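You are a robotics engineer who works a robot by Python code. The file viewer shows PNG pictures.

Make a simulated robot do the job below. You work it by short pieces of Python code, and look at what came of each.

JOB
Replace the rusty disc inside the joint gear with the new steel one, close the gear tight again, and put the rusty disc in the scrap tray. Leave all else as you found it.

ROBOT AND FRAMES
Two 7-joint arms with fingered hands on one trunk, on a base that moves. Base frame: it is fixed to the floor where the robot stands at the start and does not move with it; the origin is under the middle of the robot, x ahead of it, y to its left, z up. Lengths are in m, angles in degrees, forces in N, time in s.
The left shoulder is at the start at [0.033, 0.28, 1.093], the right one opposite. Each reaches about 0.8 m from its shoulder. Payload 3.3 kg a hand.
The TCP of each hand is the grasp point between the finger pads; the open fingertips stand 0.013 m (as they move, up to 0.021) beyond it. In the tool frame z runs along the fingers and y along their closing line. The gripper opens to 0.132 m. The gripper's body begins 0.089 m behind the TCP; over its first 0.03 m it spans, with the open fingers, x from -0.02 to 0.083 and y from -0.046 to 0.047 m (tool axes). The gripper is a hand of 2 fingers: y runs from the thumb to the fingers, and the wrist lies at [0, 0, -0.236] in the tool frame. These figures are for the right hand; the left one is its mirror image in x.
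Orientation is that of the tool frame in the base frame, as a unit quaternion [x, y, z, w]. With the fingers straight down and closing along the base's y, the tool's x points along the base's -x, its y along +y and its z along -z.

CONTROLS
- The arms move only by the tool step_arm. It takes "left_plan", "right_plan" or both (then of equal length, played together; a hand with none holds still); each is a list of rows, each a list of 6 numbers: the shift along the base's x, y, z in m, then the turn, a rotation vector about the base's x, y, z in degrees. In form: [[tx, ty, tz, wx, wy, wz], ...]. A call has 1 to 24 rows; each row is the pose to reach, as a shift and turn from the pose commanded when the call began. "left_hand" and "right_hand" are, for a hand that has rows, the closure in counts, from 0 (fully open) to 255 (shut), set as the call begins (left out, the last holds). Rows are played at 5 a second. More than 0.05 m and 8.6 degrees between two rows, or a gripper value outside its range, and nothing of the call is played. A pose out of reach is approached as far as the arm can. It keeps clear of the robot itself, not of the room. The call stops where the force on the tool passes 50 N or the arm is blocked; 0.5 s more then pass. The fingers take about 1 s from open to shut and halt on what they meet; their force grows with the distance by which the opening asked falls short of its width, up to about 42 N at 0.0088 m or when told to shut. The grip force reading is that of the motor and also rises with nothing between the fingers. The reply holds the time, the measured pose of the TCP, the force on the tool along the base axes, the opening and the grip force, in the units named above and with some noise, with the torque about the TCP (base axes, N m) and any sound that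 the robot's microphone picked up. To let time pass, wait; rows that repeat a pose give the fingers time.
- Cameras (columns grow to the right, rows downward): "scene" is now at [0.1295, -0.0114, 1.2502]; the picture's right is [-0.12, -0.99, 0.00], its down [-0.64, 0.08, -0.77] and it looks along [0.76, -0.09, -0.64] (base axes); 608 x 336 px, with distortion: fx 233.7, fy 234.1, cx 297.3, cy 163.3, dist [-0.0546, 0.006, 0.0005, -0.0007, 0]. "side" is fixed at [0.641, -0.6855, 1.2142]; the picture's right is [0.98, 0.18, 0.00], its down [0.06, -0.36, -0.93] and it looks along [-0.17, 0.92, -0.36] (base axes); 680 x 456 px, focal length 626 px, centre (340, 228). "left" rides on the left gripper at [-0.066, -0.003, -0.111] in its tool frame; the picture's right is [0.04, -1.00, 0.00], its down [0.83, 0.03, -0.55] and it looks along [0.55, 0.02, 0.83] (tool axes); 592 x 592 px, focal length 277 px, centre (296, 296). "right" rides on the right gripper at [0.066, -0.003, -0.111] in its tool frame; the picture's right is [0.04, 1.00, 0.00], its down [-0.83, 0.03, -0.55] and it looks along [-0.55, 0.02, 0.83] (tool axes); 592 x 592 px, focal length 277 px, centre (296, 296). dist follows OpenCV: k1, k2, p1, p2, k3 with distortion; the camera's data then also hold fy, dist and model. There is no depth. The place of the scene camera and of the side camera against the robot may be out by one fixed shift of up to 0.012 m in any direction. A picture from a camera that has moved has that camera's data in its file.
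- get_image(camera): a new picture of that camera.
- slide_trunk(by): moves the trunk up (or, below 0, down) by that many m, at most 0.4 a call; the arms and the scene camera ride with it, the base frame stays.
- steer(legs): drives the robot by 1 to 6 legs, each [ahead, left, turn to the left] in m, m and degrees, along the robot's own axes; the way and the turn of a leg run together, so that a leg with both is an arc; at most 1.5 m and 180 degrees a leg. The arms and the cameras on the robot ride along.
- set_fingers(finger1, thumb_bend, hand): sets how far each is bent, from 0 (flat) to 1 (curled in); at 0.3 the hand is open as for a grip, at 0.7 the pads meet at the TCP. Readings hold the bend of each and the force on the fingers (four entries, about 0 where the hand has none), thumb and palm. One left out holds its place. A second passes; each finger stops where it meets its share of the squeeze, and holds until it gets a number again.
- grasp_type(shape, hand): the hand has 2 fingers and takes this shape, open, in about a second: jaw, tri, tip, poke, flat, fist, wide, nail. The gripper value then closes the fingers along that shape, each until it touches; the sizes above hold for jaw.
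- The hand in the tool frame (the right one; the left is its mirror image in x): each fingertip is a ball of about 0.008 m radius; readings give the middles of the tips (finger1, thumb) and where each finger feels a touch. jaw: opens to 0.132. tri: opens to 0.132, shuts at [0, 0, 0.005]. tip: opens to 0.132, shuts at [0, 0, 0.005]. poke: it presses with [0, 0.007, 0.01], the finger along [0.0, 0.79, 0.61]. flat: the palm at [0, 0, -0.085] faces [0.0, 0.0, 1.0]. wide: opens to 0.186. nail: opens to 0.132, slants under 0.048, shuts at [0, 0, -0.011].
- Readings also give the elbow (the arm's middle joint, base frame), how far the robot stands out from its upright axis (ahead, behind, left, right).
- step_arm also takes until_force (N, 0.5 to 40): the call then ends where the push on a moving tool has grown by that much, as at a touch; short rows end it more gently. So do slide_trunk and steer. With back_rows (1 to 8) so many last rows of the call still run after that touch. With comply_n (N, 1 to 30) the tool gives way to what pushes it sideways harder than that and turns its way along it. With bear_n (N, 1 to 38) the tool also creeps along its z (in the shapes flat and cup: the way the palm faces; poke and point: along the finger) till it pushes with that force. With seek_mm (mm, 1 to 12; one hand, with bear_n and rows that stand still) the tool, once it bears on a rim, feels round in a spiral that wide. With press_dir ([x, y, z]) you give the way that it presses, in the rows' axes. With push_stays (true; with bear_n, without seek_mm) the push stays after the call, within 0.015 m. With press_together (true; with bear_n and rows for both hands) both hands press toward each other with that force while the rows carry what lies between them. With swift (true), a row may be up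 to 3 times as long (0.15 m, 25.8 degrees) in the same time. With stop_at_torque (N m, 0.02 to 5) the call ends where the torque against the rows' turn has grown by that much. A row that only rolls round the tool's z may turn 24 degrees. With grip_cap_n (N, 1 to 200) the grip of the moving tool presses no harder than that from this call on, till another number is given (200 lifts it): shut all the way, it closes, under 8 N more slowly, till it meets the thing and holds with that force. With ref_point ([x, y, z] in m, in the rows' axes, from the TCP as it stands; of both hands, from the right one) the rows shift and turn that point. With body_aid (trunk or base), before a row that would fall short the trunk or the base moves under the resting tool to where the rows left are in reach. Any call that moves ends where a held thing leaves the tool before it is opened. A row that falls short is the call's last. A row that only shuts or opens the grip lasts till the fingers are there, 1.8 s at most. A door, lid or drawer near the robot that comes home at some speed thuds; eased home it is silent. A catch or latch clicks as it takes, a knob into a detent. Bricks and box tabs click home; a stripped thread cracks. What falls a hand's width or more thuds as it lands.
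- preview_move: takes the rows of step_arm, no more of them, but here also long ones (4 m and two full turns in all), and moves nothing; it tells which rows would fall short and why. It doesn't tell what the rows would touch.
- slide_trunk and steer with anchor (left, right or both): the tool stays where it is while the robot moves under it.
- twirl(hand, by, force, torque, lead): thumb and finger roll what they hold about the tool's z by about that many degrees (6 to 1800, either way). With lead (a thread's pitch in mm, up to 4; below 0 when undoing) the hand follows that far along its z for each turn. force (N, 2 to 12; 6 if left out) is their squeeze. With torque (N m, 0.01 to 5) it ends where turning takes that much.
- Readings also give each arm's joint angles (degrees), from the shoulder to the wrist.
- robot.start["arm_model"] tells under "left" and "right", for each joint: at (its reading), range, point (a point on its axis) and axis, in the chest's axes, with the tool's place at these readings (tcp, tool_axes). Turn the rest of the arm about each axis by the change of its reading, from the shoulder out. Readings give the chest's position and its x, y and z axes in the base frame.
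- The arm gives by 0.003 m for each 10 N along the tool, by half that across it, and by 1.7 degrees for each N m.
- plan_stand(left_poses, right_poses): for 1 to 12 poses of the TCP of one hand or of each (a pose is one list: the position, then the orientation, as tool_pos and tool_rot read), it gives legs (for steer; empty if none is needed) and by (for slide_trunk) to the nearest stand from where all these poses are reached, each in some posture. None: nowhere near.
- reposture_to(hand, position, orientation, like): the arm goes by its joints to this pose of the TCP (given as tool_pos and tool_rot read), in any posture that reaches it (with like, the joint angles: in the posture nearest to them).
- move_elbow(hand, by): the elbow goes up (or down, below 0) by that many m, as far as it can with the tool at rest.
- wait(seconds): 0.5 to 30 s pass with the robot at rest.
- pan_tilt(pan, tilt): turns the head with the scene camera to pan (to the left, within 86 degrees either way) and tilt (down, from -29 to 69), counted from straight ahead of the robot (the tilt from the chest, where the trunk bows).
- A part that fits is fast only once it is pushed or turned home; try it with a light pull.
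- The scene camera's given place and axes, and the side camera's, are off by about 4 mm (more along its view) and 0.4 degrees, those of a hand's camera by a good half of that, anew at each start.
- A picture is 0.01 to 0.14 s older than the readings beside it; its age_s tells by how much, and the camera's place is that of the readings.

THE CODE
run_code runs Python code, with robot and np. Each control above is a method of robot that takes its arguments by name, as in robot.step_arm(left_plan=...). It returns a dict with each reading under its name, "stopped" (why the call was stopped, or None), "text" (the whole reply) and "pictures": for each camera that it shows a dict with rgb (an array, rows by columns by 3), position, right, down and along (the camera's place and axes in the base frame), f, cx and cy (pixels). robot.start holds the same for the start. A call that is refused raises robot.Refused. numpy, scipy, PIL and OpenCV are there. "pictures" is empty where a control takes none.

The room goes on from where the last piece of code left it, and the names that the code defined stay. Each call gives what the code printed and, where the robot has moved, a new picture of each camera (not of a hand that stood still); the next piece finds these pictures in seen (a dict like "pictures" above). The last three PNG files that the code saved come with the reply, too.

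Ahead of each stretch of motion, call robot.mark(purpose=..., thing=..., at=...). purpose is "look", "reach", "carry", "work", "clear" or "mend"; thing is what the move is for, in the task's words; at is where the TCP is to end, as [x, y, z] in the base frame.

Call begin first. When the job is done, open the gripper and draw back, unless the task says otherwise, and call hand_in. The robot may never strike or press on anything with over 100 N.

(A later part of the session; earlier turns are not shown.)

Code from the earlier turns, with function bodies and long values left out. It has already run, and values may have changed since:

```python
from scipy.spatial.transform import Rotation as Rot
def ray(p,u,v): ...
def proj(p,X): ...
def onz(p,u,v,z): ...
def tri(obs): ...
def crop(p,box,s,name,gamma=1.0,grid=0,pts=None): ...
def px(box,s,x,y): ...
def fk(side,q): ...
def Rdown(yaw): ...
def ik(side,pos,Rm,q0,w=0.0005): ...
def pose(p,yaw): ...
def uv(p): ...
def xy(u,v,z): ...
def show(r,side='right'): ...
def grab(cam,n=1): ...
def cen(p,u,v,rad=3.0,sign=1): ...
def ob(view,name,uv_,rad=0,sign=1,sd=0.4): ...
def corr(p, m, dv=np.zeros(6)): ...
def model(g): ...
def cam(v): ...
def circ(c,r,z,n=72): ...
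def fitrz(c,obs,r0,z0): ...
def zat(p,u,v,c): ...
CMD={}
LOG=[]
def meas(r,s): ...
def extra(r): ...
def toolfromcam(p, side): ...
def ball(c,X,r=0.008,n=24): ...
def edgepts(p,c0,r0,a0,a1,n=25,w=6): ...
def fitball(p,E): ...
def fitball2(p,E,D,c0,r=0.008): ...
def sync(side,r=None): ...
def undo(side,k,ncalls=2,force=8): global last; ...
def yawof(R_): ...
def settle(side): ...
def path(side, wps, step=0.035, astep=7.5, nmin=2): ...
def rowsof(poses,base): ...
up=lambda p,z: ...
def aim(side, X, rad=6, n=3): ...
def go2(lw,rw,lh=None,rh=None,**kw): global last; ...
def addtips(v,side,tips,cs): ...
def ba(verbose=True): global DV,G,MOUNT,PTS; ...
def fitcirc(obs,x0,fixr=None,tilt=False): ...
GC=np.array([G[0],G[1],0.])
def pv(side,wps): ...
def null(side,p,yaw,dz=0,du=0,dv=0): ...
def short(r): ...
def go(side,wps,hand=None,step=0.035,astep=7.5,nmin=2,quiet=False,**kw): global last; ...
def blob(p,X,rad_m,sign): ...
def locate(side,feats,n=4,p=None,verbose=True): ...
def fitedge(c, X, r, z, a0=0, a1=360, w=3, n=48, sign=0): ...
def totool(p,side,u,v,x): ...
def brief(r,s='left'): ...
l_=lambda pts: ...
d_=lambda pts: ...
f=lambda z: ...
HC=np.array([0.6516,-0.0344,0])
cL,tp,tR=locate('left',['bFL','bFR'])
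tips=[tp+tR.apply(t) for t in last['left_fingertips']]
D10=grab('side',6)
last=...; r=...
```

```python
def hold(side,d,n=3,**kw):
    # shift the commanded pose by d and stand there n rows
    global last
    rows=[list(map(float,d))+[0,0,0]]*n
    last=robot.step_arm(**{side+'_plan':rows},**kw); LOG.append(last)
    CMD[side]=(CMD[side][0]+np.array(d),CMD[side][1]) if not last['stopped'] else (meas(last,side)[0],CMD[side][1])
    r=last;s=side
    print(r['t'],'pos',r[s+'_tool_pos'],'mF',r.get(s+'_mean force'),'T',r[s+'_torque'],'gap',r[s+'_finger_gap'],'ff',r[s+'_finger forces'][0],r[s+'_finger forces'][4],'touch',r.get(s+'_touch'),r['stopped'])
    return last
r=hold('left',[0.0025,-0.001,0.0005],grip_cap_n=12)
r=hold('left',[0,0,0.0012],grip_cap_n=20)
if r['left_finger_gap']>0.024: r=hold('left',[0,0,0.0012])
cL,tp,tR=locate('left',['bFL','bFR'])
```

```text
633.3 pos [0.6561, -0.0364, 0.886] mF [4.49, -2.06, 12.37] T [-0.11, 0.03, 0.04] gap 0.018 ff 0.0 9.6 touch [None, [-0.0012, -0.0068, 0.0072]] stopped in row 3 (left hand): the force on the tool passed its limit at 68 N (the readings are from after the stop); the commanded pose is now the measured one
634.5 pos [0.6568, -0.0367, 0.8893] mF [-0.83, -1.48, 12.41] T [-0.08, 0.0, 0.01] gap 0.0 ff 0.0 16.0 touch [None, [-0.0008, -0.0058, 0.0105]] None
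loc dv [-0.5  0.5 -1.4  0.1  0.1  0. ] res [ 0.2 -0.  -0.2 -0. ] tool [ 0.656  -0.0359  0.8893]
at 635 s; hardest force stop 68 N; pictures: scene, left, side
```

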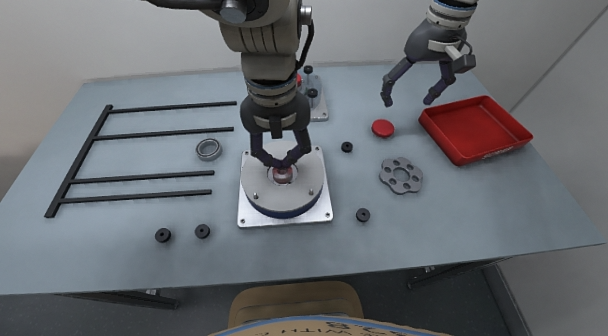

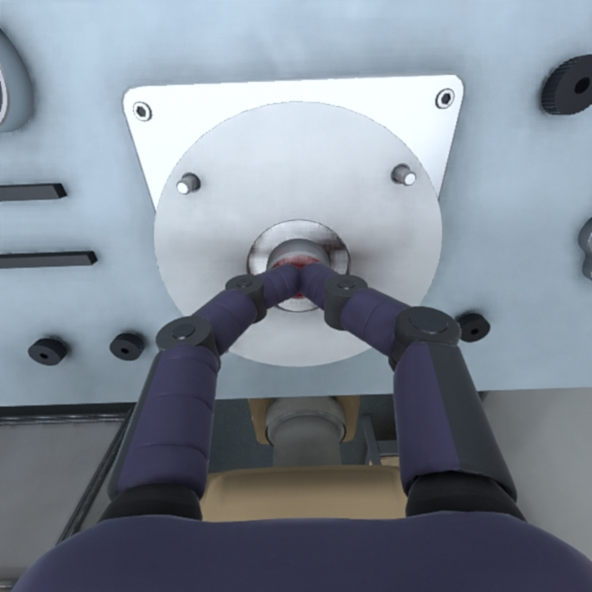

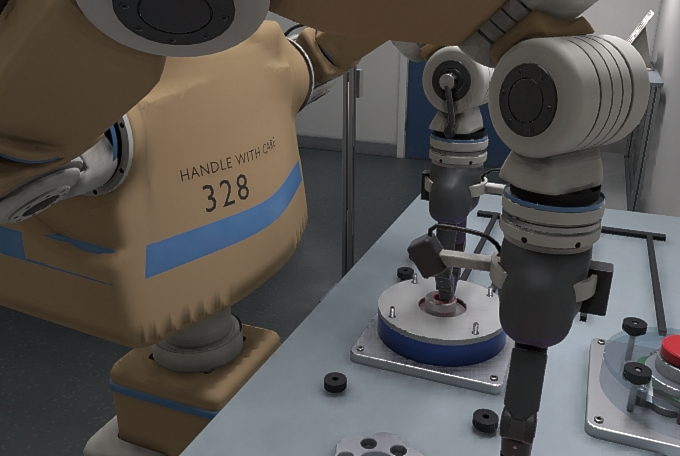

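```python
robot.mark(purpose='mend',thing='cover: light grip on its rim',at=list(map(float,up(GC,0.86))))
r=go('left',[(up(GC,0.902),-12.2)],step=0.008,grip_cap_n=5)
last=r=robot.grasp_type(shape='wide',hand='left'); show(r,'left')
cL,tp,tR=locate('left',['bFL','bFR','bNL','bNR'])
cv_=fitedge(cL,GC,0.075,0.866,w=2.5); print('cover',cv_)
print('hub',fitedge(cL,np.array([0.650,-0.0342,0]),0.0176,0.8756,w=2))
def holeang(c,C,z=0.866):
    out=[]
    for k in ('FL','FR'):
        out.append(fitedge(c,PTS['n'+k],0.0037,z,w=1.5,n=24))
    return out
```

```text
t 635.8 stopped None
left pos [ 0.6517 -0.0335  0.8993] rpy [ -0.6   0.1 -11.8] F [-0.1, 0.1, -0.8] T [-0.02, -0.01, 0.03] gap 0.0 grip 5.1
   q [128.9, -9.3, -106.2, 88.8, -67.5, 34.6, -79.2] tips [[0.0001, 0.0038, 0.0047], [0.0004, -0.0041, 0.004]] ff [0.0, 0.1, 0.1, 0.0, 0.1, 0.0]
   err mm [ 0.2  1.1 -2.7] ['stops so far: 3, the hardest at 68 N']
t 636.7 stopped None
left pos [ 0.6518 -0.0336  0.8992] rpy [ -0.6   0.1 -11.8] F [1.1, -0.2, 0.6] T [0.01, 0.0, 0.0] gap 0.1441 grip 0.0
   q [128.9, -9.4, -106.2, 88.7, -67.5, 34.7, -79.2] tips [[0.0, 0.0969, -0.0096], [0.0005, -0.0934, -0.0072]] ff [0.1, 0.1, 0.1, 0.0, 0.0, 0.0]
loc dv [-1.3  0.2 -0.8  0.1  0.   0.3] res [-0.   0.1 -0.2  0.1  0.3  0.   0.1 -0.2] tool [ 0.6515 -0.034   0.8991]
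cover (array([ 0.6516, -0.0348,  0.0745]), np.float64(0.10028349095579647))
hub (array([ 0.6495, -0.0343,  0.0178]), np.float64(0.07355210184693123))
at 637 s; pictures: scene, left, side
```

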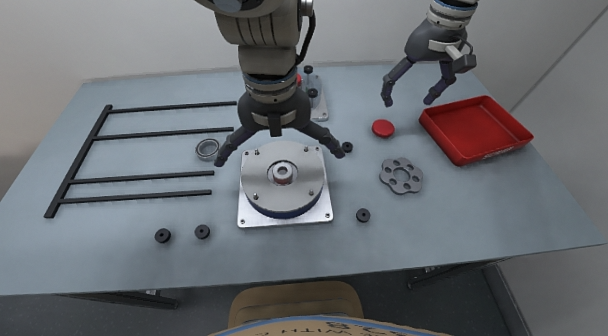

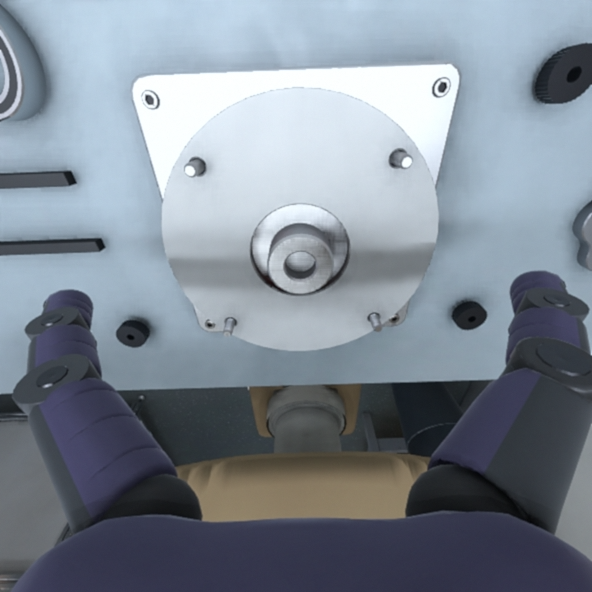

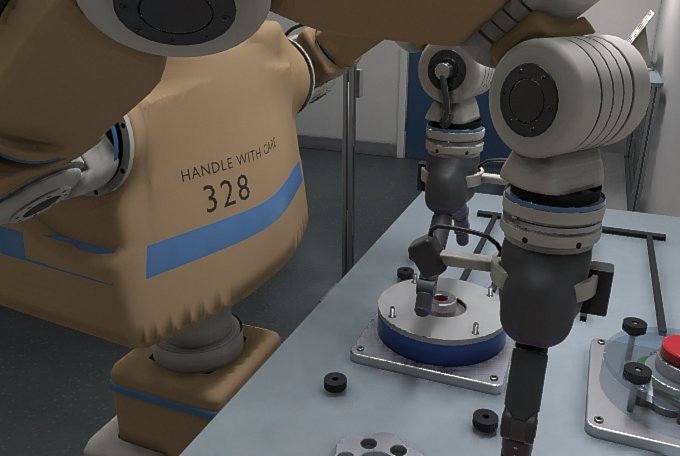

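```python
for r_ in LOG:
    if r_['t']>570 and 'left_touch' in r_ or 614<r_['t']<636:
        print(r_['t'],'grip',r_['left_finger_force'],'ff',r_['left_finger forces'][0],r_['left_finger forces'][4],'gap',r_['left_finger_gap'],'bend',r_['left_bend'],'z',r_['left_tool_pos'][2],'F',r_['left_wrist_force'],'tips',np.round(np.array(r_['left_fingertips'])[:,1:]*1000,1).tolist(),'touch',[None if t is None else np.round(np.array(t)*1000,1).tolist() for t in r_.get('left_touch',[])])
for r_ in LOG:
    if 'right_touch' in r_: print('R',r_['t'],r_['right_finger_force'],r_['right_finger_gap'],np.round(np.array(r_['right_fingertips'])*1000,1).tolist(),r_['right_touch'])
```

```text
573.4 grip 0.1 ff 1.0 0.0 gap 0.0675 bend [0.5, 0.5] z 0.8803 F [-0.9, 0.4, 2.0] tips [[41.9, 5.1], [-40.7, 4.6]] touch [[-0.4, 43.2, 14.8], None]
575.0 grip 17.2 ff 14.0 11.8 gap 0.04 bend [0.6, 0.59] z 0.8837 F [2.9, 1.2, 10.7] tips [[26.0, 4.1], [-24.7, 2.9]] touch [[1.1, 25.7, 12.2], [1.3, -27.5, 11.9]]
577.3 grip 25.3 ff 18.8 18.4 gap 0.0381 bend [0.59, 0.59] z 0.8888 F [0.6, -0.1, -1.6] tips [[26.0, 4.1], [-24.7, 2.9]] touch [[0.5, 27.3, 13.1], [0.9, -27.2, 13.0]]
579.0 grip 25.0 ff 18.5 18.7 gap 0.0381 bend [0.59, 0.59] z 0.8975 F [0.8, 0.8, 0.0] tips [[26.0, 4.1], [-24.7, 2.9]] touch [[1.3, 26.9, 13.5], [0.9, -27.4, 12.9]]
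583.9 grip 24.9 ff 18.0 18.3 gap 0.0381 bend [0.59, 0.59] z 0.8536 F [0.5, 0.0, -0.9] tips [[26.0, 4.1], [-24.7, 2.9]] touch [[1.1, 25.8, 12.7], [1.9, -27.3, 13.5]]
585.7 grip 25.1 ff 18.1 18.3 gap 0.0381 bend [0.59, 0.59] z 0.8467 F [0.2, -0.3, -1.0] tips [[26.0, 4.1], [-24.7, 2.9]] touch [[1.3, 26.8, 12.5], [1.3, -27.1, 12.5]]
594.4 grip 25.1 ff 24.9 24.0 gap 0.1376 bend [0.28, 0.27] z 0.8655 F [5.6, 0.1, 5.4] tips [[76.0, 3.1], [-77.5, 3.2]] touch [[0.1, 74.1, -1.8], [0.1, -74.6, 0.4]]
596.0 grip 25.0 ff 25.1 24.4 gap 0.136 bend [0.29, 0.3] z 0.8673 F [4.2, -1.0, -3.2] tips [[76.1, 3.9], [-77.5, 3.2]] touch [[0.1, 74.3, 0.2], [-0.1, -75.0, 1.2]]
597.2 grip 25.0 ff 22.9 23.1 gap 0.1293 bend [0.31, 0.31] z 0.8752 F [3.9, 6.7, 8.1] tips [[72.2, 5.2], [-70.9, 5.8]] touch [[-0.8, 71.2, 2.6], [1.8, -75.1, 12.2]]
604.6 grip 25.0 ff 21.8 19.2 gap 0.1381 bend [0.27, 0.31] z 0.8655 F [1.3, 2.7, 4.9] tips [[77.2, 2.3], [-75.7, 3.1]] touch [[-0.3, 76.0, 0.2], [0.0, -73.3, -1.8]]
606.0 grip 35.3 ff 40.9 30.6 gap 0.1261 bend [0.32, 0.32] z 0.8718 F [0.6, -4.5, 13.3] tips [[71.2, 5.2], [-73.2, 4.9]] touch [[0.6, 74.6, 10.7], [-0.1, -71.3, 5.1]]
608.0 grip 0.0 ff 11.0 0.0 gap 0.0164 bend [0.68, 0.65] z 0.884 F [-3.4, -0.6, 9.4] tips [[13.0, 4.4], [-19.0, 5.6]] touch [[-1.0, 17.1, 9.5], None]
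615.0 grip 0.1 ff 0.0 1.3 gap 0.0382 bend [0.59, 0.59] z 0.8806 F [0.5, 0.0, 1.9] tips [[26.8, 5.4], [-27.3, 5.6]] touch [None, [-3.5, -30.9, 14.1]]
616.0 grip 5.4 ff 4.4 4.4 gap 0.0321 bend [0.6, 0.6] z 0.8803 F [-0.7, -0.1, 0.9] tips [[24.4, 4.5], [-24.3, 4.3]] touch [[-1.1, 18.7, 4.4], [2.0, -18.6, 5.3]]
617.8 grip 4.9 ff 3.7 4.2 gap 0.0311 bend [0.61, 0.61] z 0.8783 F [0.3, -0.7, 3.2] tips [[23.2, 4.3], [-22.0, 4.3]] touch [[0.0, 18.2, 3.9], [1.4, -17.6, 4.7]]
618.5 grip 20.3 ff 17.0 18.0 gap 0.0303 bend [0.62, 0.62] z 0.878 F [0.7, -1.2, 2.1] tips [[21.8, 3.9], [-20.7, 3.5]] touch [[0.9, 17.5, 3.9], [0.5, -17.2, 4.0]]
620.6 grip 20.0 ff 12.7 15.5 gap 0.023 bend [0.65, 0.64] z 0.8858 F [3.0, 0.5, 5.9] tips [[17.2, 5.1], [-16.2, 3.3]] touch [[4.0, 17.2, 12.4], [3.1, -17.7, 12.1]]
622.7 grip 0.0 ff 0.1 0.0 gap 0.0388 bend [0.58, 0.58] z 0.8843 F [0.3, 0.9, 0.7] tips [[28.3, 5.0], [-28.3, 4.6]] touch []
623.9 grip 0.1 ff 0.0 0.0 gap 0.0389 bend [0.58, 0.58] z 0.8814 F [-0.4, 0.1, 0.7] tips [[28.3, 5.0], [-28.3, 4.6]] touch []
624.8 grip 4.0 ff 3.6 3.8 gap 0.0327 bend [0.6, 0.6] z 0.88 F [-0.2, -0.6, -0.1] tips [[24.2, 5.3], [-24.3, 4.1]] touch [[1.0, 18.4, 5.2], [0.3, -17.6, 5.0]]
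626.3 grip 4.1 ff 4.1 4.9 gap 0.0318 bend [0.6, 0.61] z 0.8798 F [0.6, -0.1, 2.3] tips [[24.2, 5.3], [-24.1, 4.6]] touch [[1.3, 18.5, 4.5], [0.4, -17.9, 7.0]]
628.0 grip 3.1 ff 1.5 3.1 gap 0.0301 bend [0.62, 0.61] z 0.8812 F [-1.5, -0.5, 0.4] tips [[22.4, 4.2], [-22.8, 4.3]] touch [[0.9, 17.2, 6.3], [0.5, -18.5, 7.8]]
630.5 grip 5.0 ff 3.7 5.1 gap 0.0275 bend [0.64, 0.62] z 0.8772 F [3.6, -1.5, 2.0] tips [[19.2, 4.1], [-21.1, 4.4]] touch [[0.7, 15.8, 3.2], [1.0, -17.8, 3.7]]
633.3 grip 12.1 ff 0.0 9.6 gap 0.018 bend [0.73, 0.66] z 0.886 F [0.6, -1.8, 7.0] tips [[5.8, -1.4], [-9.2, 0.5]] touch [None, [-1.2, -6.8, 7.2]]
634.5 grip 10.8 ff 0.0 16.0 gap 0.0 bend [0.71, 0.7] z 0.8893 F [-0.6, -0.6, 17.4] tips [[6.2, 4.6], [-7.4, 4.3]] touch [None, [-0.8, -5.8, 10.5]]
635.8 grip 5.1 ff 0.0 0.1 gap 0.0 bend [0.72, 0.7] z 0.8993 F [-0.1, 0.1, -0.8] tips [[3.8, 4.7], [-4.1, 4.0]] touch []
R 119.3 8.4 0.0187 [[-0.1, 17.6, 5.3], [-0.5, -18.3, 5.4]] [[0.0003, 0.0123, 0.0051], [0.0006, -0.0111, 0.0051]]
R 122.3 42.2 0.0186 [[-0.1, 17.6, 5.3], [0.1, -15.4, 4.1]] [[-0.0004, 0.0127, 0.0038], [0.0, -0.0107, 0.0034]]
R 125.2 42.0 0.0187 [[-0.1, 17.6, 5.3], [0.1, -15.4, 4.1]] [[0.0002, 0.0132, 0.0036], [0.0003, -0.0104, 0.0044]]
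R 127.3 41.9 0.0188 [[0.7, 17.3, 3.7], [0.4, -16.2, 4.2]] [[0.0005, 0.0113, 0.0052], [-0.0005, -0.0104, 0.004]]
R 129.8 0.0 0.0394 [[-0.3, 29.0, 4.2], [0.4, -27.6, 5.1]] [[0.0008, 0.0295, 0.0147], [0.0002, -0.0319, 0.0136]]
R 135.5 0.1 0.0373 [[-0.1, 27.3, 5.8], [0.4, -27.6, 5.1]] [[0.0004, 0.027, 0.0142], None]
R 242.6 10.4 0.0189 [[0.3, 17.0, 4.7], [-0.3, -16.9, 3.5]] [[0.0002, 0.0127, 0.0053], [0.0001, -0.0106, 0.0033]]
R 245.7 12.5 0.0188 [[0.3, 17.0, 4.7], [0.3, -16.5, 5.1]] [[0.0007, 0.0121, 0.0052], [-0.0002, -0.0113, 0.0055]]
R 248.5 12.0 0.0188 [[0.3, 17.0, 4.7], [0.3, -16.5, 5.1]] [[0.0006, 0.0124, 0.0046], [-0.0007, -0.012, 0.0047]]
R 250.5 12.0 0.0189 [[0.3, 17.0, 4.7], [0.5, -16.3, 4.3]] [[0.0, 0.012, 0.0047], [0.0001, -0.0123, 0.0056]]
R 252.0 0.1 0.0305 [[0.1, 16.2, 1.1], [-0.2, -21.1, 3.3]] [[-0.0007, 0.0094, 0.0022], [0.0001, -0.0136, 0.0029]]
R 558.5 12.6 0.0446 [[-0.1, 31.6, 5.3], [-0.7, -30.1, 5.1]] [[-0.0002, 0.0249, 0.0046], [-0.0001, -0.0239, 0.0047]]
R 562.5 12.4 0.0443 [[-0.1, 31.6, 5.3], [-0.7, -30.1, 5.1]] [[0.0002, 0.0248, 0.0051], [-0.0002, -0.0237, 0.0048]]
R 565.0 11.5 0.0443 [[-0.1, 31.6, 5.3], [-0.7, -30.1, 5.1]] [[-0.0001, 0.0255, 0.0047], [0.0001, -0.0239, 0.0051]]
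at 637 s; pictures: none, as the robot has not moved
```

```python
CC=np.array([0.6516,-0.0348,0]); CMD['left']=(tp,Rot.from_quat(last['left_tool_rot']))
r=go('left',[(up(CC,0.885),-9,0.01),(up(CC,0.8615),-7,0.008)],hand=36,grip_cap_n=4)
cL,tp,tR=locate('left',['bFL','bFR'])
CMD['left']=(tp,CMD['left'][1])
def hold(side,d,n=3,**kw):
    global last
    rows=[list(map(float,d))+[0,0,0]]*n
    last=robot.step_arm(**{side+'_plan':rows},**kw); LOG.append(last)
    CMD[side]=(CMD[side][0]+np.array(d),CMD[side][1]) if not last['stopped'] else (meas(last,side)[0],CMD[side][1])
    r=last;s=side; e=(Rot.from_quat(r[s+'_tool_rot'])*Rot.from_quat([0,1,0,0]).inv()).as_euler('xyz',degrees=True)
    print(r['t'],'pos',r[s+'_tool_pos'],'rpy',np.round(e,1),'mF',r.get(s+'_mean force'),'T',r[s+'_torque'],'gap',r[s+'_finger_gap'],'grip',r[s+'_finger_force'],'ff',r[s+'_finger forces'][0],r[s+'_finger forces'][4])
    print('     tips',np.round(np.array(r[s+'_fingertips'])*1000,1).tolist(),'touch',[None if t is None else np.round(np.array(t)*1000,1).tolist() for t in r.get(s+'_touch',[])],r['stopped'])
    return last
r=hold('left',up(CC,0.8612)-tp,n=4,left_hand=64,grip_cap_n=4)
```

```text
t 638.5 stopped None
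left pos [ 0.6519 -0.0361  0.8621] rpy [ 0.4 -0.1 -7.1] F [-0.3, 0.2, -0.4] T [0.0, -0.02, 0.01] gap 0.1586 grip 0.0
   q [123.8, -10.9, -107.9, 89.1, -66.7, 29.5, -73.4] tips [[0.0001, 0.0876, -0.0033], [0.0003, -0.0899, -0.0044]] ff [0.0, 0.0, 0.1, 0.1, 0.0, 0.1]
   err mm [ 0.3 -1.3  0.6] ['stops so far: 3, the hardest at 68 N']
loc dv [-0.3  0.4 -0.3  0.1  0.   0.2] res [ 0.   0.1 -0.1 -0.1] tool [ 0.6513 -0.0348  0.8618]
639.9 pos [0.6514, -0.0353, 0.8621] rpy [ 0.4 -0.1 -7.1] mF [-0.48, 1.04, 1.02] T [0.01, 0.01, 0.0] gap 0.148 grip 4.2 ff 3.9 3.0
     tips [[-0.3, 82.6, 0.3], [0.5, -81.8, 0.4]] touch [[0.4, 75.2, -3.1], [-0.1, -74.0, -4.1]] None
at 640 s; pictures: scene, left, side
```

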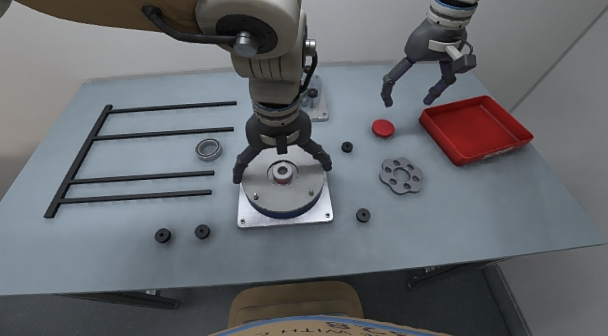

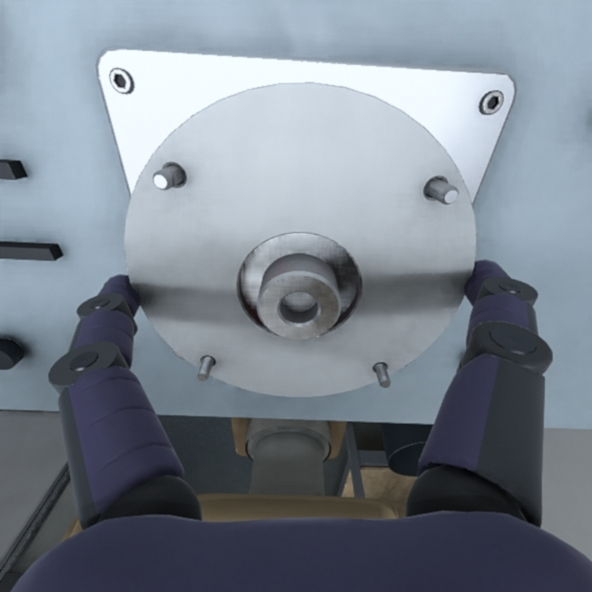

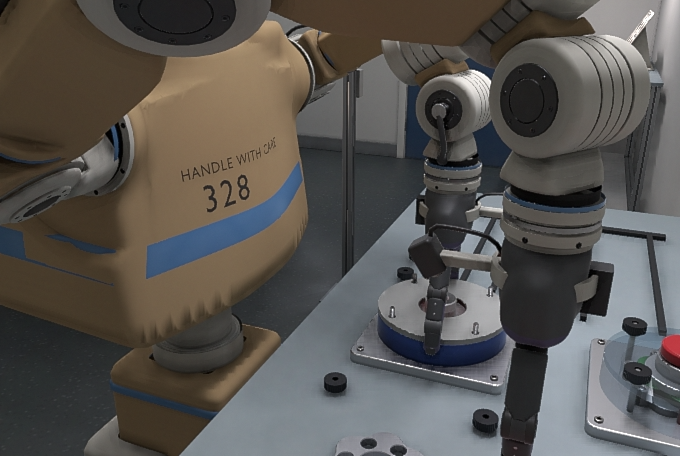

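```python
robot.mark(purpose='carry',thing='cover of the joint gear',at=list(map(float,xy(0.74,0.43,0.831))))
r=hold('left',[0,0,0.0],n=3,grip_cap_n=9)
for i in range(3):
    if r['left_finger_gap']<0.1405 or r['stopped']: break
    r=hold('left',[0,0,0.0015],n=3)
cL,tp,tR=locate('left',['bFL','bFR'])
D10=grab('side',4); crop(D10,(370,255,520,375),6,'a.png',0.8,10)
```

```text
640.6 pos [0.6515, -0.0354, 0.8623] rpy [ 0.4 -0.1 -7. ] mF [0.12, 0.98, 1.03] T [0.05, 0.02, 0.04] gap 0.1475 grip 9.2 ff 9.2 8.1
     tips [[0.8, 81.7, 1.5], [0.4, -80.6, 1.5]] touch [[-0.3, 74.6, -3.2], [0.8, -73.9, -4.5]] None
641.7 pos [0.6524, -0.0346, 0.8646] rpy [ 0.4 -0.1 -6.9] mF [-0.06, 0.15, 2.81] T [0.16, -0.01, -0.04] gap 0.1402 grip 8.0 ff 6.9 6.8
     tips [[-0.1, 76.9, 2.5], [0.6, -77.7, 2.7]] touch [[-0.4, 73.7, -1.4], [0.3, -73.5, -2.7]] None
loc dv [ 0.7 -0.1 -1.3  0.  -0.1 -0.1] res [ 0.2 -0.1 -0.2 -0. ] tool [ 0.6521 -0.0351  0.8639]
at 642 s; pictures: scene, left, side, a.png
```

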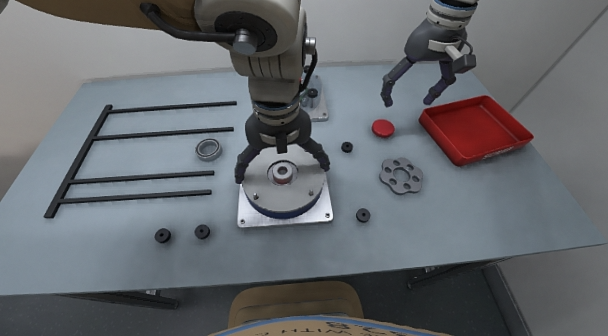

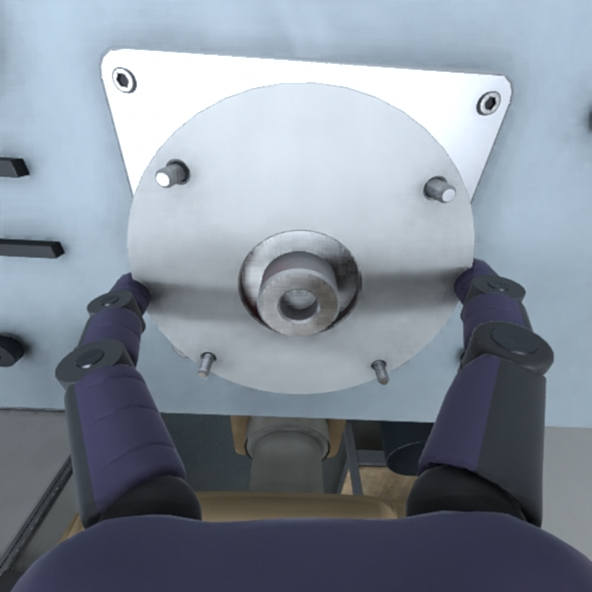

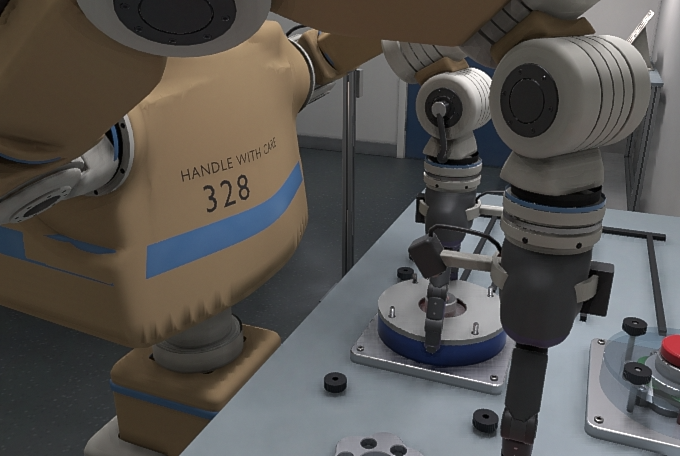

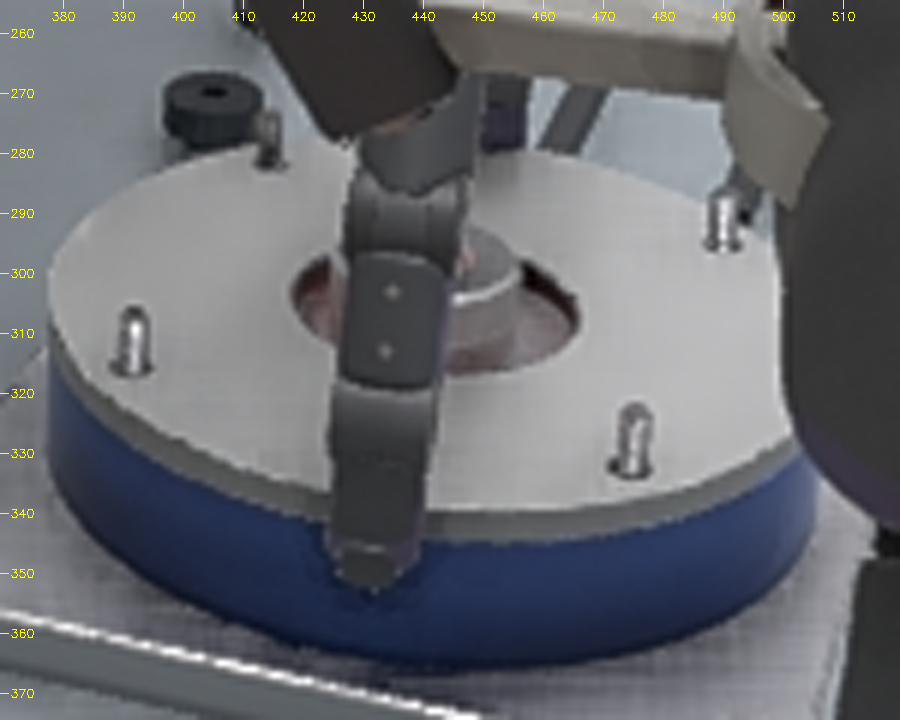

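```python
robot.mark(purpose='mend',thing='cover: grip anew with rising squeeze',at=list(map(float,up(CC,0.86))))
r=hold('left',[0,0,0],n=2,left_hand=40,grip_cap_n=4)
r=hold('left',[0,0,-0.003],n=2)
r=hold('left',[0,0,0],n=4,left_hand=65,grip_cap_n=4)
for f_ in (10,16,24):
    if r['left_finger_gap']<0.144 or r['stopped']: break
    r=hold('left',[0,0,0],n=3,grip_cap_n=f_)
```

```text
643.8 pos [0.6528, -0.0347, 0.865] rpy [ 0.4 -0.1 -6.9] mF [-0.17, 0.23, 0.27] T [-0.02, -0.03, -0.01] gap 0.1559 grip 0.1 ff 0.0 0.0
     tips [[-0.5, 85.8, -2.1], [-0.3, -87.2, -3.6]] touch [] None
644.3 pos [0.651, -0.0337, 0.8602] rpy [-0.   0.1 -6.9] mF None T [0.0, 0.01, 0.02] gap 0.1556 grip 0.1 ff 0.0 0.0
     tips [[-0.5, 85.8, -2.1], [-0.3, -87.2, -3.6]] touch [] None
645.7 pos [0.6508, -0.0333, 0.8598] rpy [-0.   0.1 -6.9] mF [-0.17, -0.82, 0.69] T [0.0, 0.0, 0.01] gap 0.1481 grip 3.9 ff 4.1 5.0
     tips [[-0.1, 80.6, 0.9], [0.3, -82.8, -0.3]] touch [[-0.4, 73.9, -5.7], [-0.2, -75.2, -6.8]] None
646.4 pos [0.6508, -0.0333, 0.8603] rpy [-0.   0.1 -6.9] mF [-0.35, -0.84, 1.73] T [-0.05, -0.01, 0.0] gap 0.1456 grip 9.3 ff 9.5 10.3
     tips [[0.2, 80.6, 0.1], [0.4, -82.3, 0.2]] touch [[-0.3, 74.3, -6.3], [-0.4, -75.3, -6.6]] None
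647.5 pos [0.6531, -0.0335, 0.861] rpy [ 0.   0.  -6.7] mF [-0.5, -0.68, 2.89] T [-0.05, 0.02, 0.08] gap 0.1372 grip 8.5 ff 9.9 10.8
     tips [[-0.4, 78.0, 2.5], [-0.7, -79.1, 2.7]] touch [[0.4, 73.8, -6.0], [0.3, -74.1, -5.0]] None
at 647 s; pictures: scene, left, side
```

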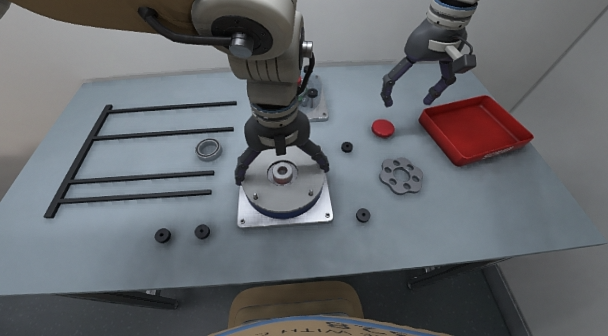

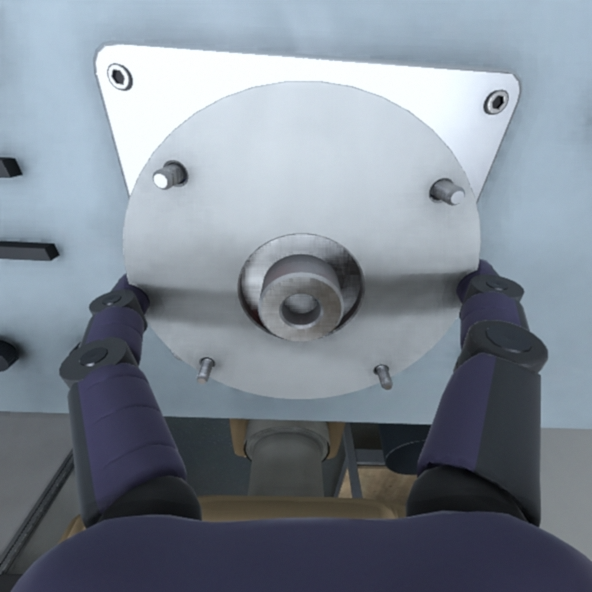

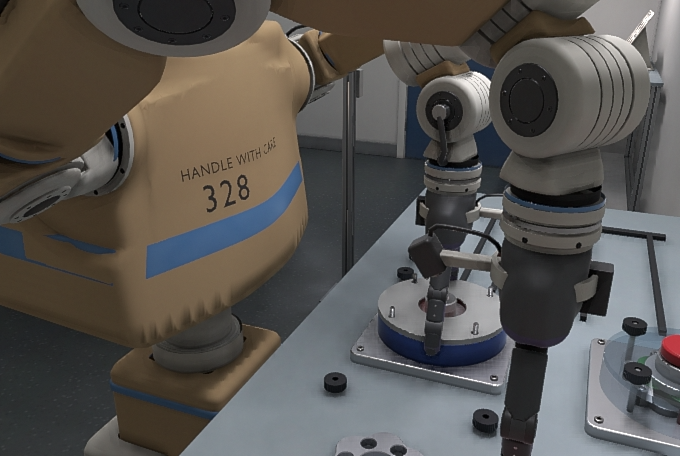

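```python
robot.mark(purpose='carry',thing='cover of the joint gear',at=list(map(float,xy(0.74,0.43,0.831))))
def creep(side,dz,n,hold_n=3,**kw):
    global last
    rows=[[0,0,dz*(i+1)/n,0,0,0] for i in range(n)]+[[0,0,dz,0,0,0]]*hold_n
    last=r=robot.step_arm(**{side+'_plan':rows},**kw); LOG.append(last); s=side
    CMD[side]=(CMD[side][0]+np.array([0,0,dz]),CMD[side][1]) if not last['stopped'] else (meas(last,side)[0],CMD[side][1])
    print(r['t'],'pos',r[s+'_tool_pos'],'mF',r.get(s+'_mean force'),'T',r[s+'_torque'],'gap',r[s+'_finger_gap'],'grip',r[s+'_finger_force'],'ff',r[s+'_finger forces'][0],r[s+'_finger forces'][4])
    print('     tips',np.round(np.array(r[s+'_fingertips'])*1000,1).tolist(),'touch',[None if t is None else np.round(np.array(t)*1000,1).tolist() for t in r.get(s+'_touch',[])],r['stopped'])
    return r
r=creep('left',0.003,4,grip_cap_n=15)
D10=grab('side',4); crop(D10,(370,255,520,375),6,'a.png',0.8,10)
```

```text
649.4 pos [0.6527, -0.0349, 0.8636] mF [-0.11, -0.39, 0.12] T [-0.02, 0.0, 0.01] gap 0.1367 grip 1.8 ff 4.6 4.9
     tips [[-0.1, 77.8, 3.1], [-0.7, -79.1, 2.7]] touch [[0.1, 74.0, -2.9], [0.0, -73.9, -3.4]] None
at 649 s; pictures: scene, side, a.png
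```

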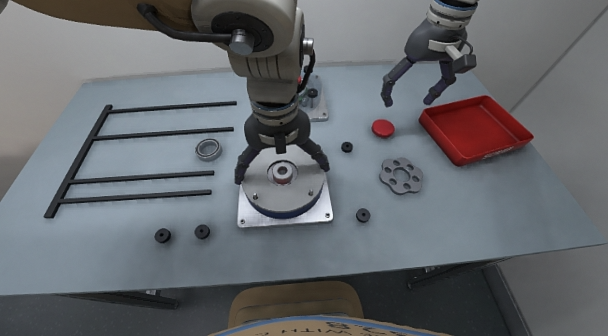

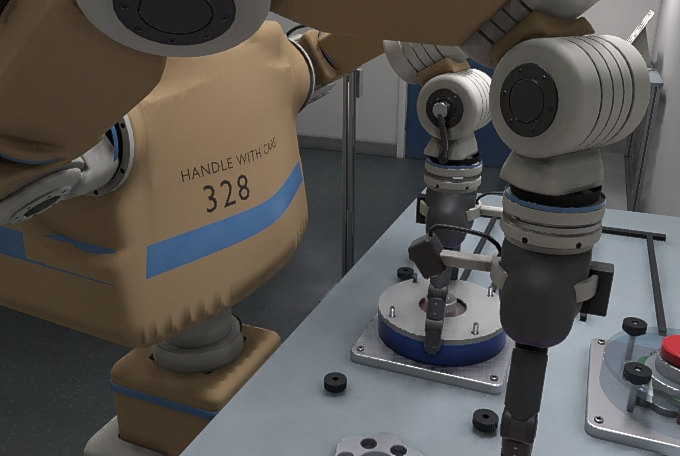

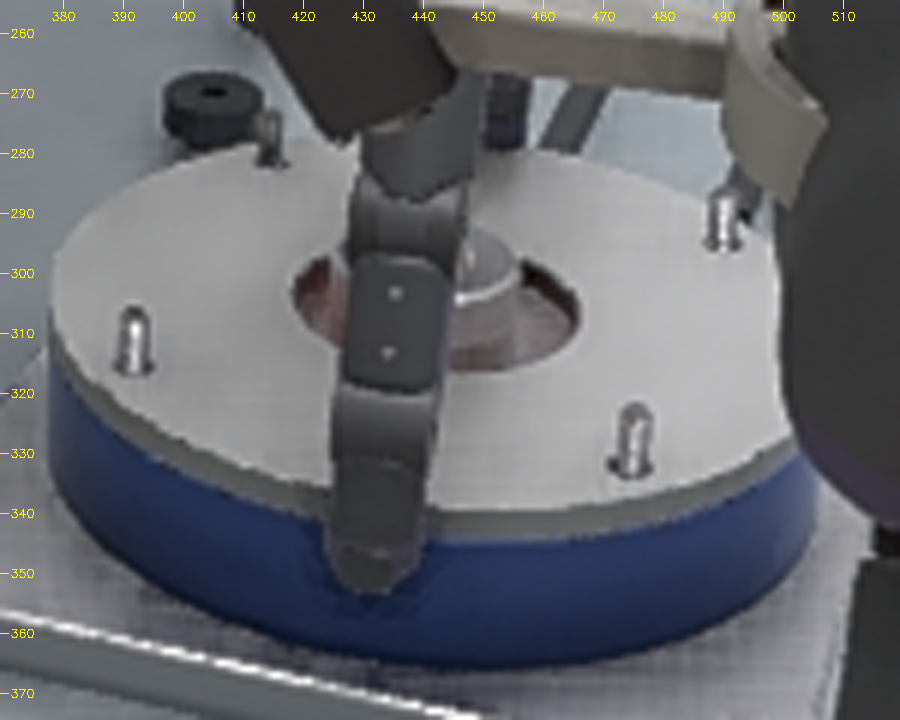

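```python
robot.mark(purpose='mend',thing='hub shaft: nail pinch',at=list(map(float,up(GC,0.885))))
r=hold('left',[0,0,0],n=2,left_hand=36)
HC=np.array([0.6495,-0.0343,0])
r=go('left',[(up(CC,0.88),-9,0.01),(up(HC,0.90),-12.2,0.01)],quiet=True)
last=r=robot.grasp_type(shape='nail',hand='left')
r=hold('left',[0,0,0],n=2,left_hand=200,grip_cap_n=25)
L10=grab('left',6); cL,tp,tR=locate('left',['bFL','bFR'],p=L10)
hb=fitedge(cL,HC,0.0176,0.8756,w=2); print('hub',hb)
tips=[tp+tR.apply(t) for t in last['left_fingertips']]
crop(L10,(170,200,430,370),5,'a.png',0.8,10,pts=list(ball(cL,tips[0]))+list(ball(cL,tips[1])))
S3=grab('scene',6); crop(S3,(235,110,335,200),10,'b.png',0.7,10)
```

```text
650.8 pos [0.6528, -0.0348, 0.8634] rpy [ 0.   0.  -6.9] mF [-0.23, -0.14, 0.16] T [-0.03, -0.02, -0.01] gap 0.1607 grip 0.1 ff 0.0 0.1
     tips [[0.3, 88.2, -3.4], [0.5, -88.1, -4.0]] touch [] None
655.5 pos [0.6503, -0.0336, 0.9007] rpy [  0.1   0.2 -12.3] mF [0.05, -0.03, 0.06] T [0.0, 0.01, -0.02] gap 0.03 grip 0.0 ff 0.1 0.0
     tips [[0.3, 23.0, -11.2], [0.3, -22.9, -11.4]] touch [] None
loc dv [ 0.7 -0.7 -0.2 -0.1 -0.1  0.1] res [ 0.1 -0.  -0.1 -0.1] tool [ 0.6497 -0.0345  0.8997]
hub (array([ 0.6493, -0.0342,  0.0179]), np.float64(0.12744199612864382))
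at 656 s; pictures: scene, left, side, a.png, b.png
```

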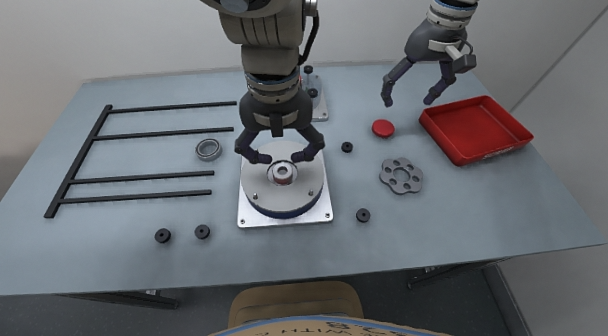

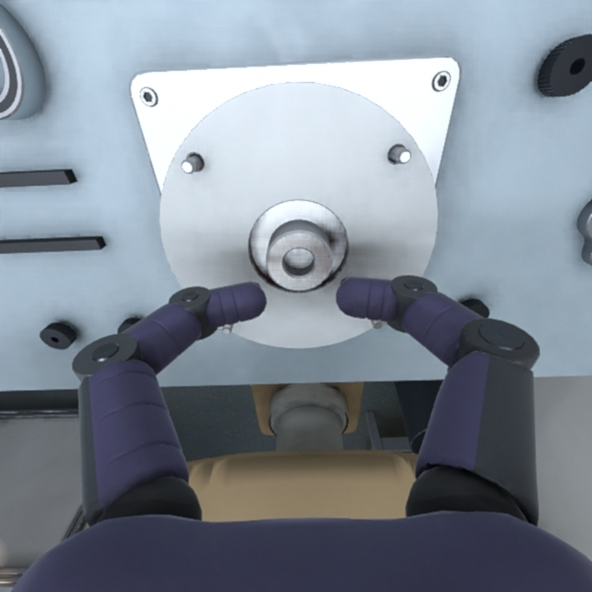

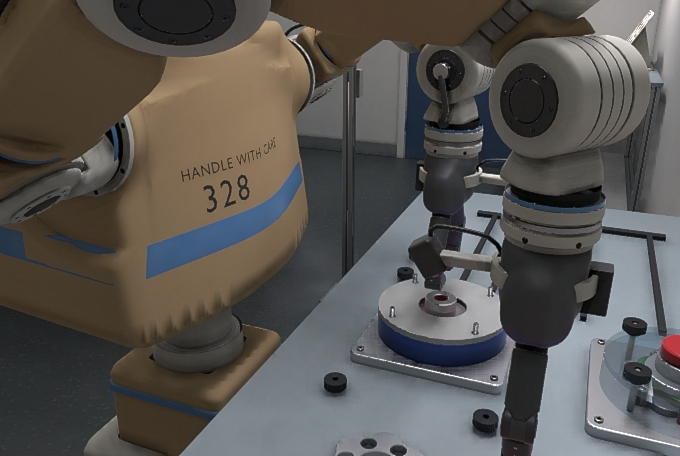

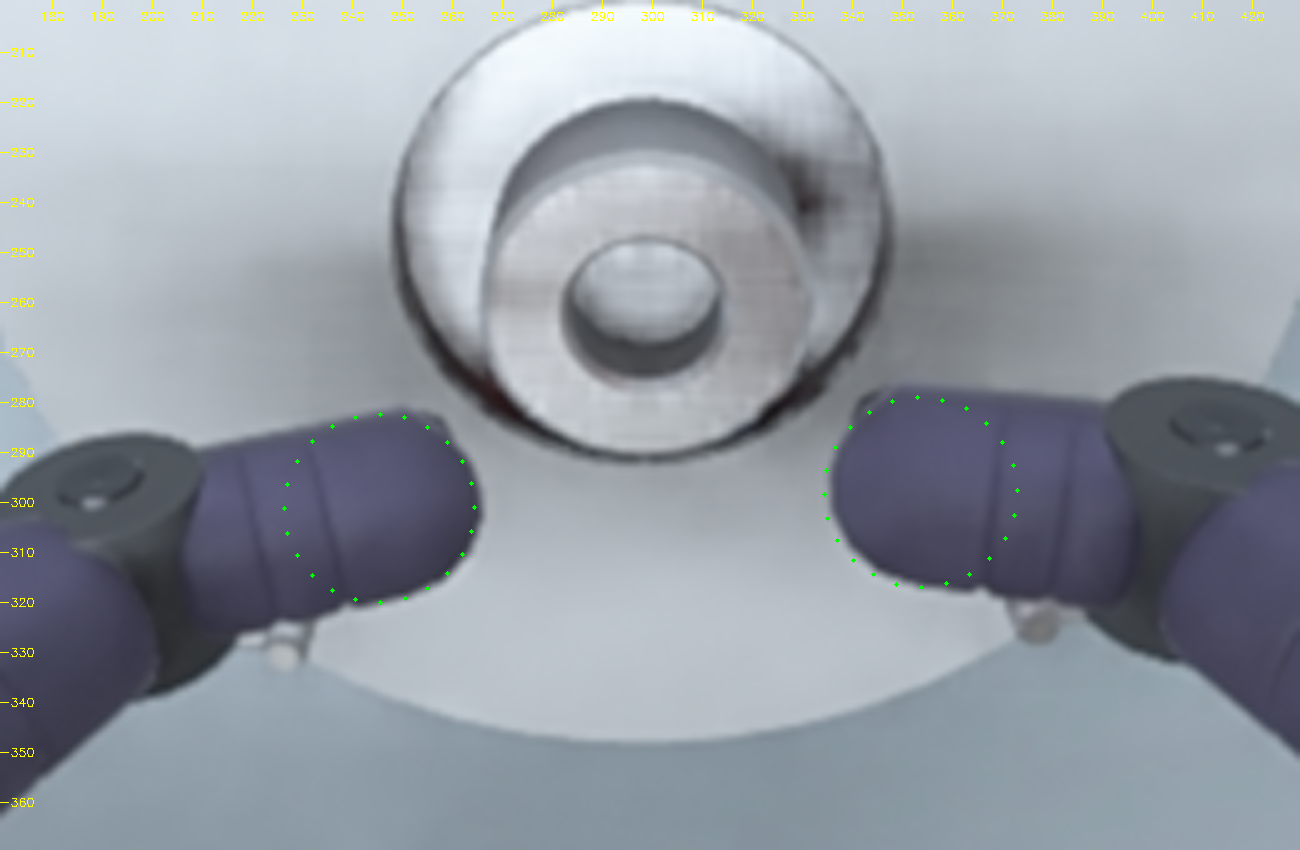

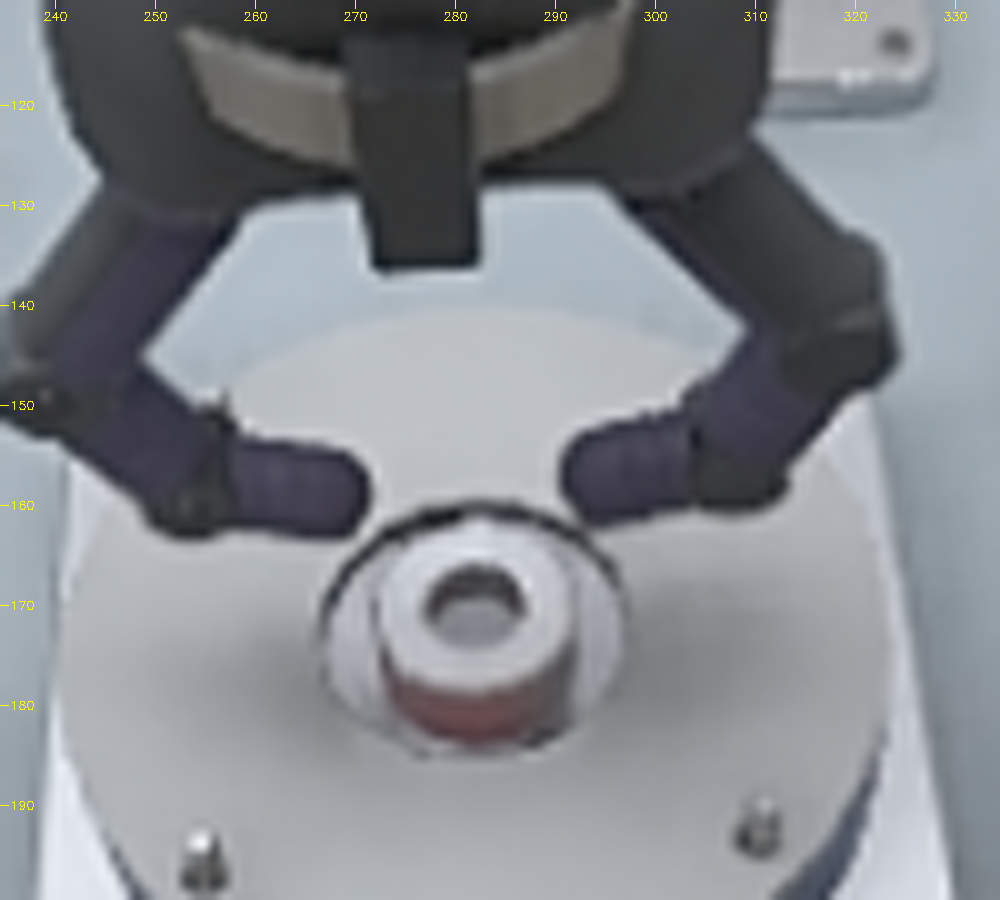

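```python
HC=np.array([0.6493,-0.0342,0]); CMD['left']=(tp,Rot.from_quat(last['left_tool_rot']))
r=go('left',[(up(HC,0.885),-12.2,0.008),(up(HC,0.870),-12.2,0.006)],hand=172)
cL,tp,tR=locate('left',['bFL','bFR']); CMD['left']=(tp,CMD['left'][1])
r=go('left',[(up(HC,0.868),None),(up(HC,0.859),None)],step=0.0015,until_force=2.5,quiet=True); brief(r); show(r,'left')
cL,tp,tR=locate('left',['bFL','bFR'])
```

```text
t 657.0 stopped None
left pos [ 0.65   -0.0341  0.8703] rpy [  0.1  -0.2 -12.2] F [0.2, 0.9, 0.1] T [-0.02, -0.01, -0.01] gap 0.0414 grip 0.0
   q [125.2, -10.3, -107.5, 90.2, -66.4, 30.2, -77.9] tips [[0.0008, 0.0287, -0.0107], [-0.0008, -0.0301, -0.0107]] ff [0.1, 0.1, 0.0, 0.0, 0.0, 0.0]
   err mm [0.7 0.1 0.3] ['stops so far: 3, the hardest at 68 N']
loc dv [ 0.6  1.6 -0.9  0.1 -0.1  0.3] res [ 0.1  0.1 -0.2 -0.2] tool [ 0.6499 -0.0333  0.8697]
   659.4 z 0.863 F [-1.1, -0.5, 1.1] T [-0.04, 0.02, 0.01] gap 0.042 tipz [-0.0109, -0.0118] touch [None, [0.0001, -0.0299, -0.0032]] stopped in row 9 (left hand): the force on the tool changed by as much as was asked; the commanded pose now lies on the row's line, as far along as the tool got
t 659.4 stopped stopped in row 9 (left hand): the force on the tool changed by as much as was asked; the commanded pose now lies on the row's line, as far along as the tool got
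left pos [ 0.649  -0.0346  0.863 ] rpy [  0.1  -0.2 -12.3] F [-1.1, -0.5, 1.1] T [-0.04, 0.02, 0.01] gap 0.042 grip 0.0
   q [124.3, -10.6, -107.9, 90.2, -66.0, 29.3, -77.6] tips [[-0.0001, 0.0298, -0.0109], [0.001, -0.0309, -0.0118]] ff [0.0, 0.1, 0.0, 0.0, 1.1, 0.0]
loc dv [ 0.2 -0.4 -0.9 -0.1 -0.  -0.2] res [ 0.1 -0.2 -0.1  0.1] tool [ 0.6491 -0.0347  0.8626]
at 659 s; pictures: scene, left, side
```

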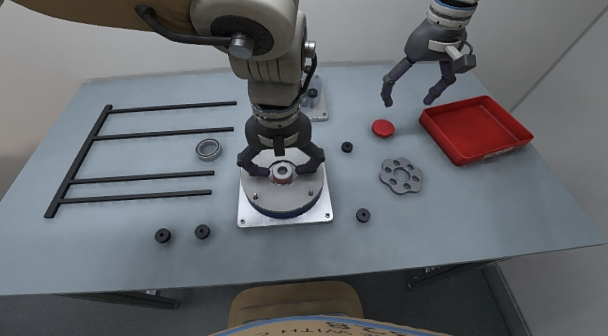

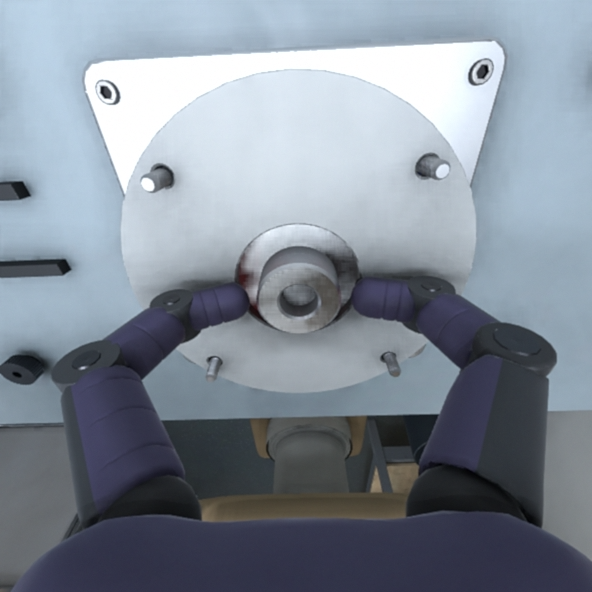

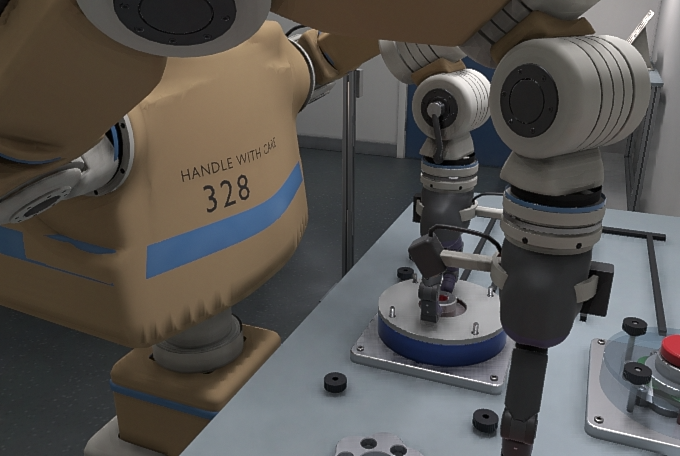

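```python
CMD['left']=(tp,CMD['left'][1])
r=hold('left',[0.0002,0.0004,0.0004],n=6,left_hand=203,grip_cap_n=8)
if not r['stopped']: r=hold('left',[0,0,0],n=5,grip_cap_n=20)
```

```text
660.8 pos [0.6502, -0.0359, 0.8655] rpy [  0.1  -0.2 -12.3] mF [0.22, 0.39, 0.71] T [0.01, 0.0, -0.02] gap 0.0299 grip 7.4 ff 6.4 6.2
     tips [[-0.3, 22.3, -11.4], [0.3, -24.5, -12.3]] touch [[1.4, 16.9, -6.1], [-0.9, -18.5, -5.4]] None
662.1 pos [0.6501, -0.036, 0.8656] rpy [  0.   -0.2 -12.3] mF [0.43, 0.31, 2.2] T [-0.05, 0.0, -0.03] gap 0.0295 grip 13.4 ff 11.7 11.6
     tips [[-0.3, 22.3, -11.4], [0.3, -24.5, -12.3]] touch [[2.0, 17.8, -4.5], [-1.1, -18.2, -4.7]] None
at 662 s; pictures: scene, left, side
```

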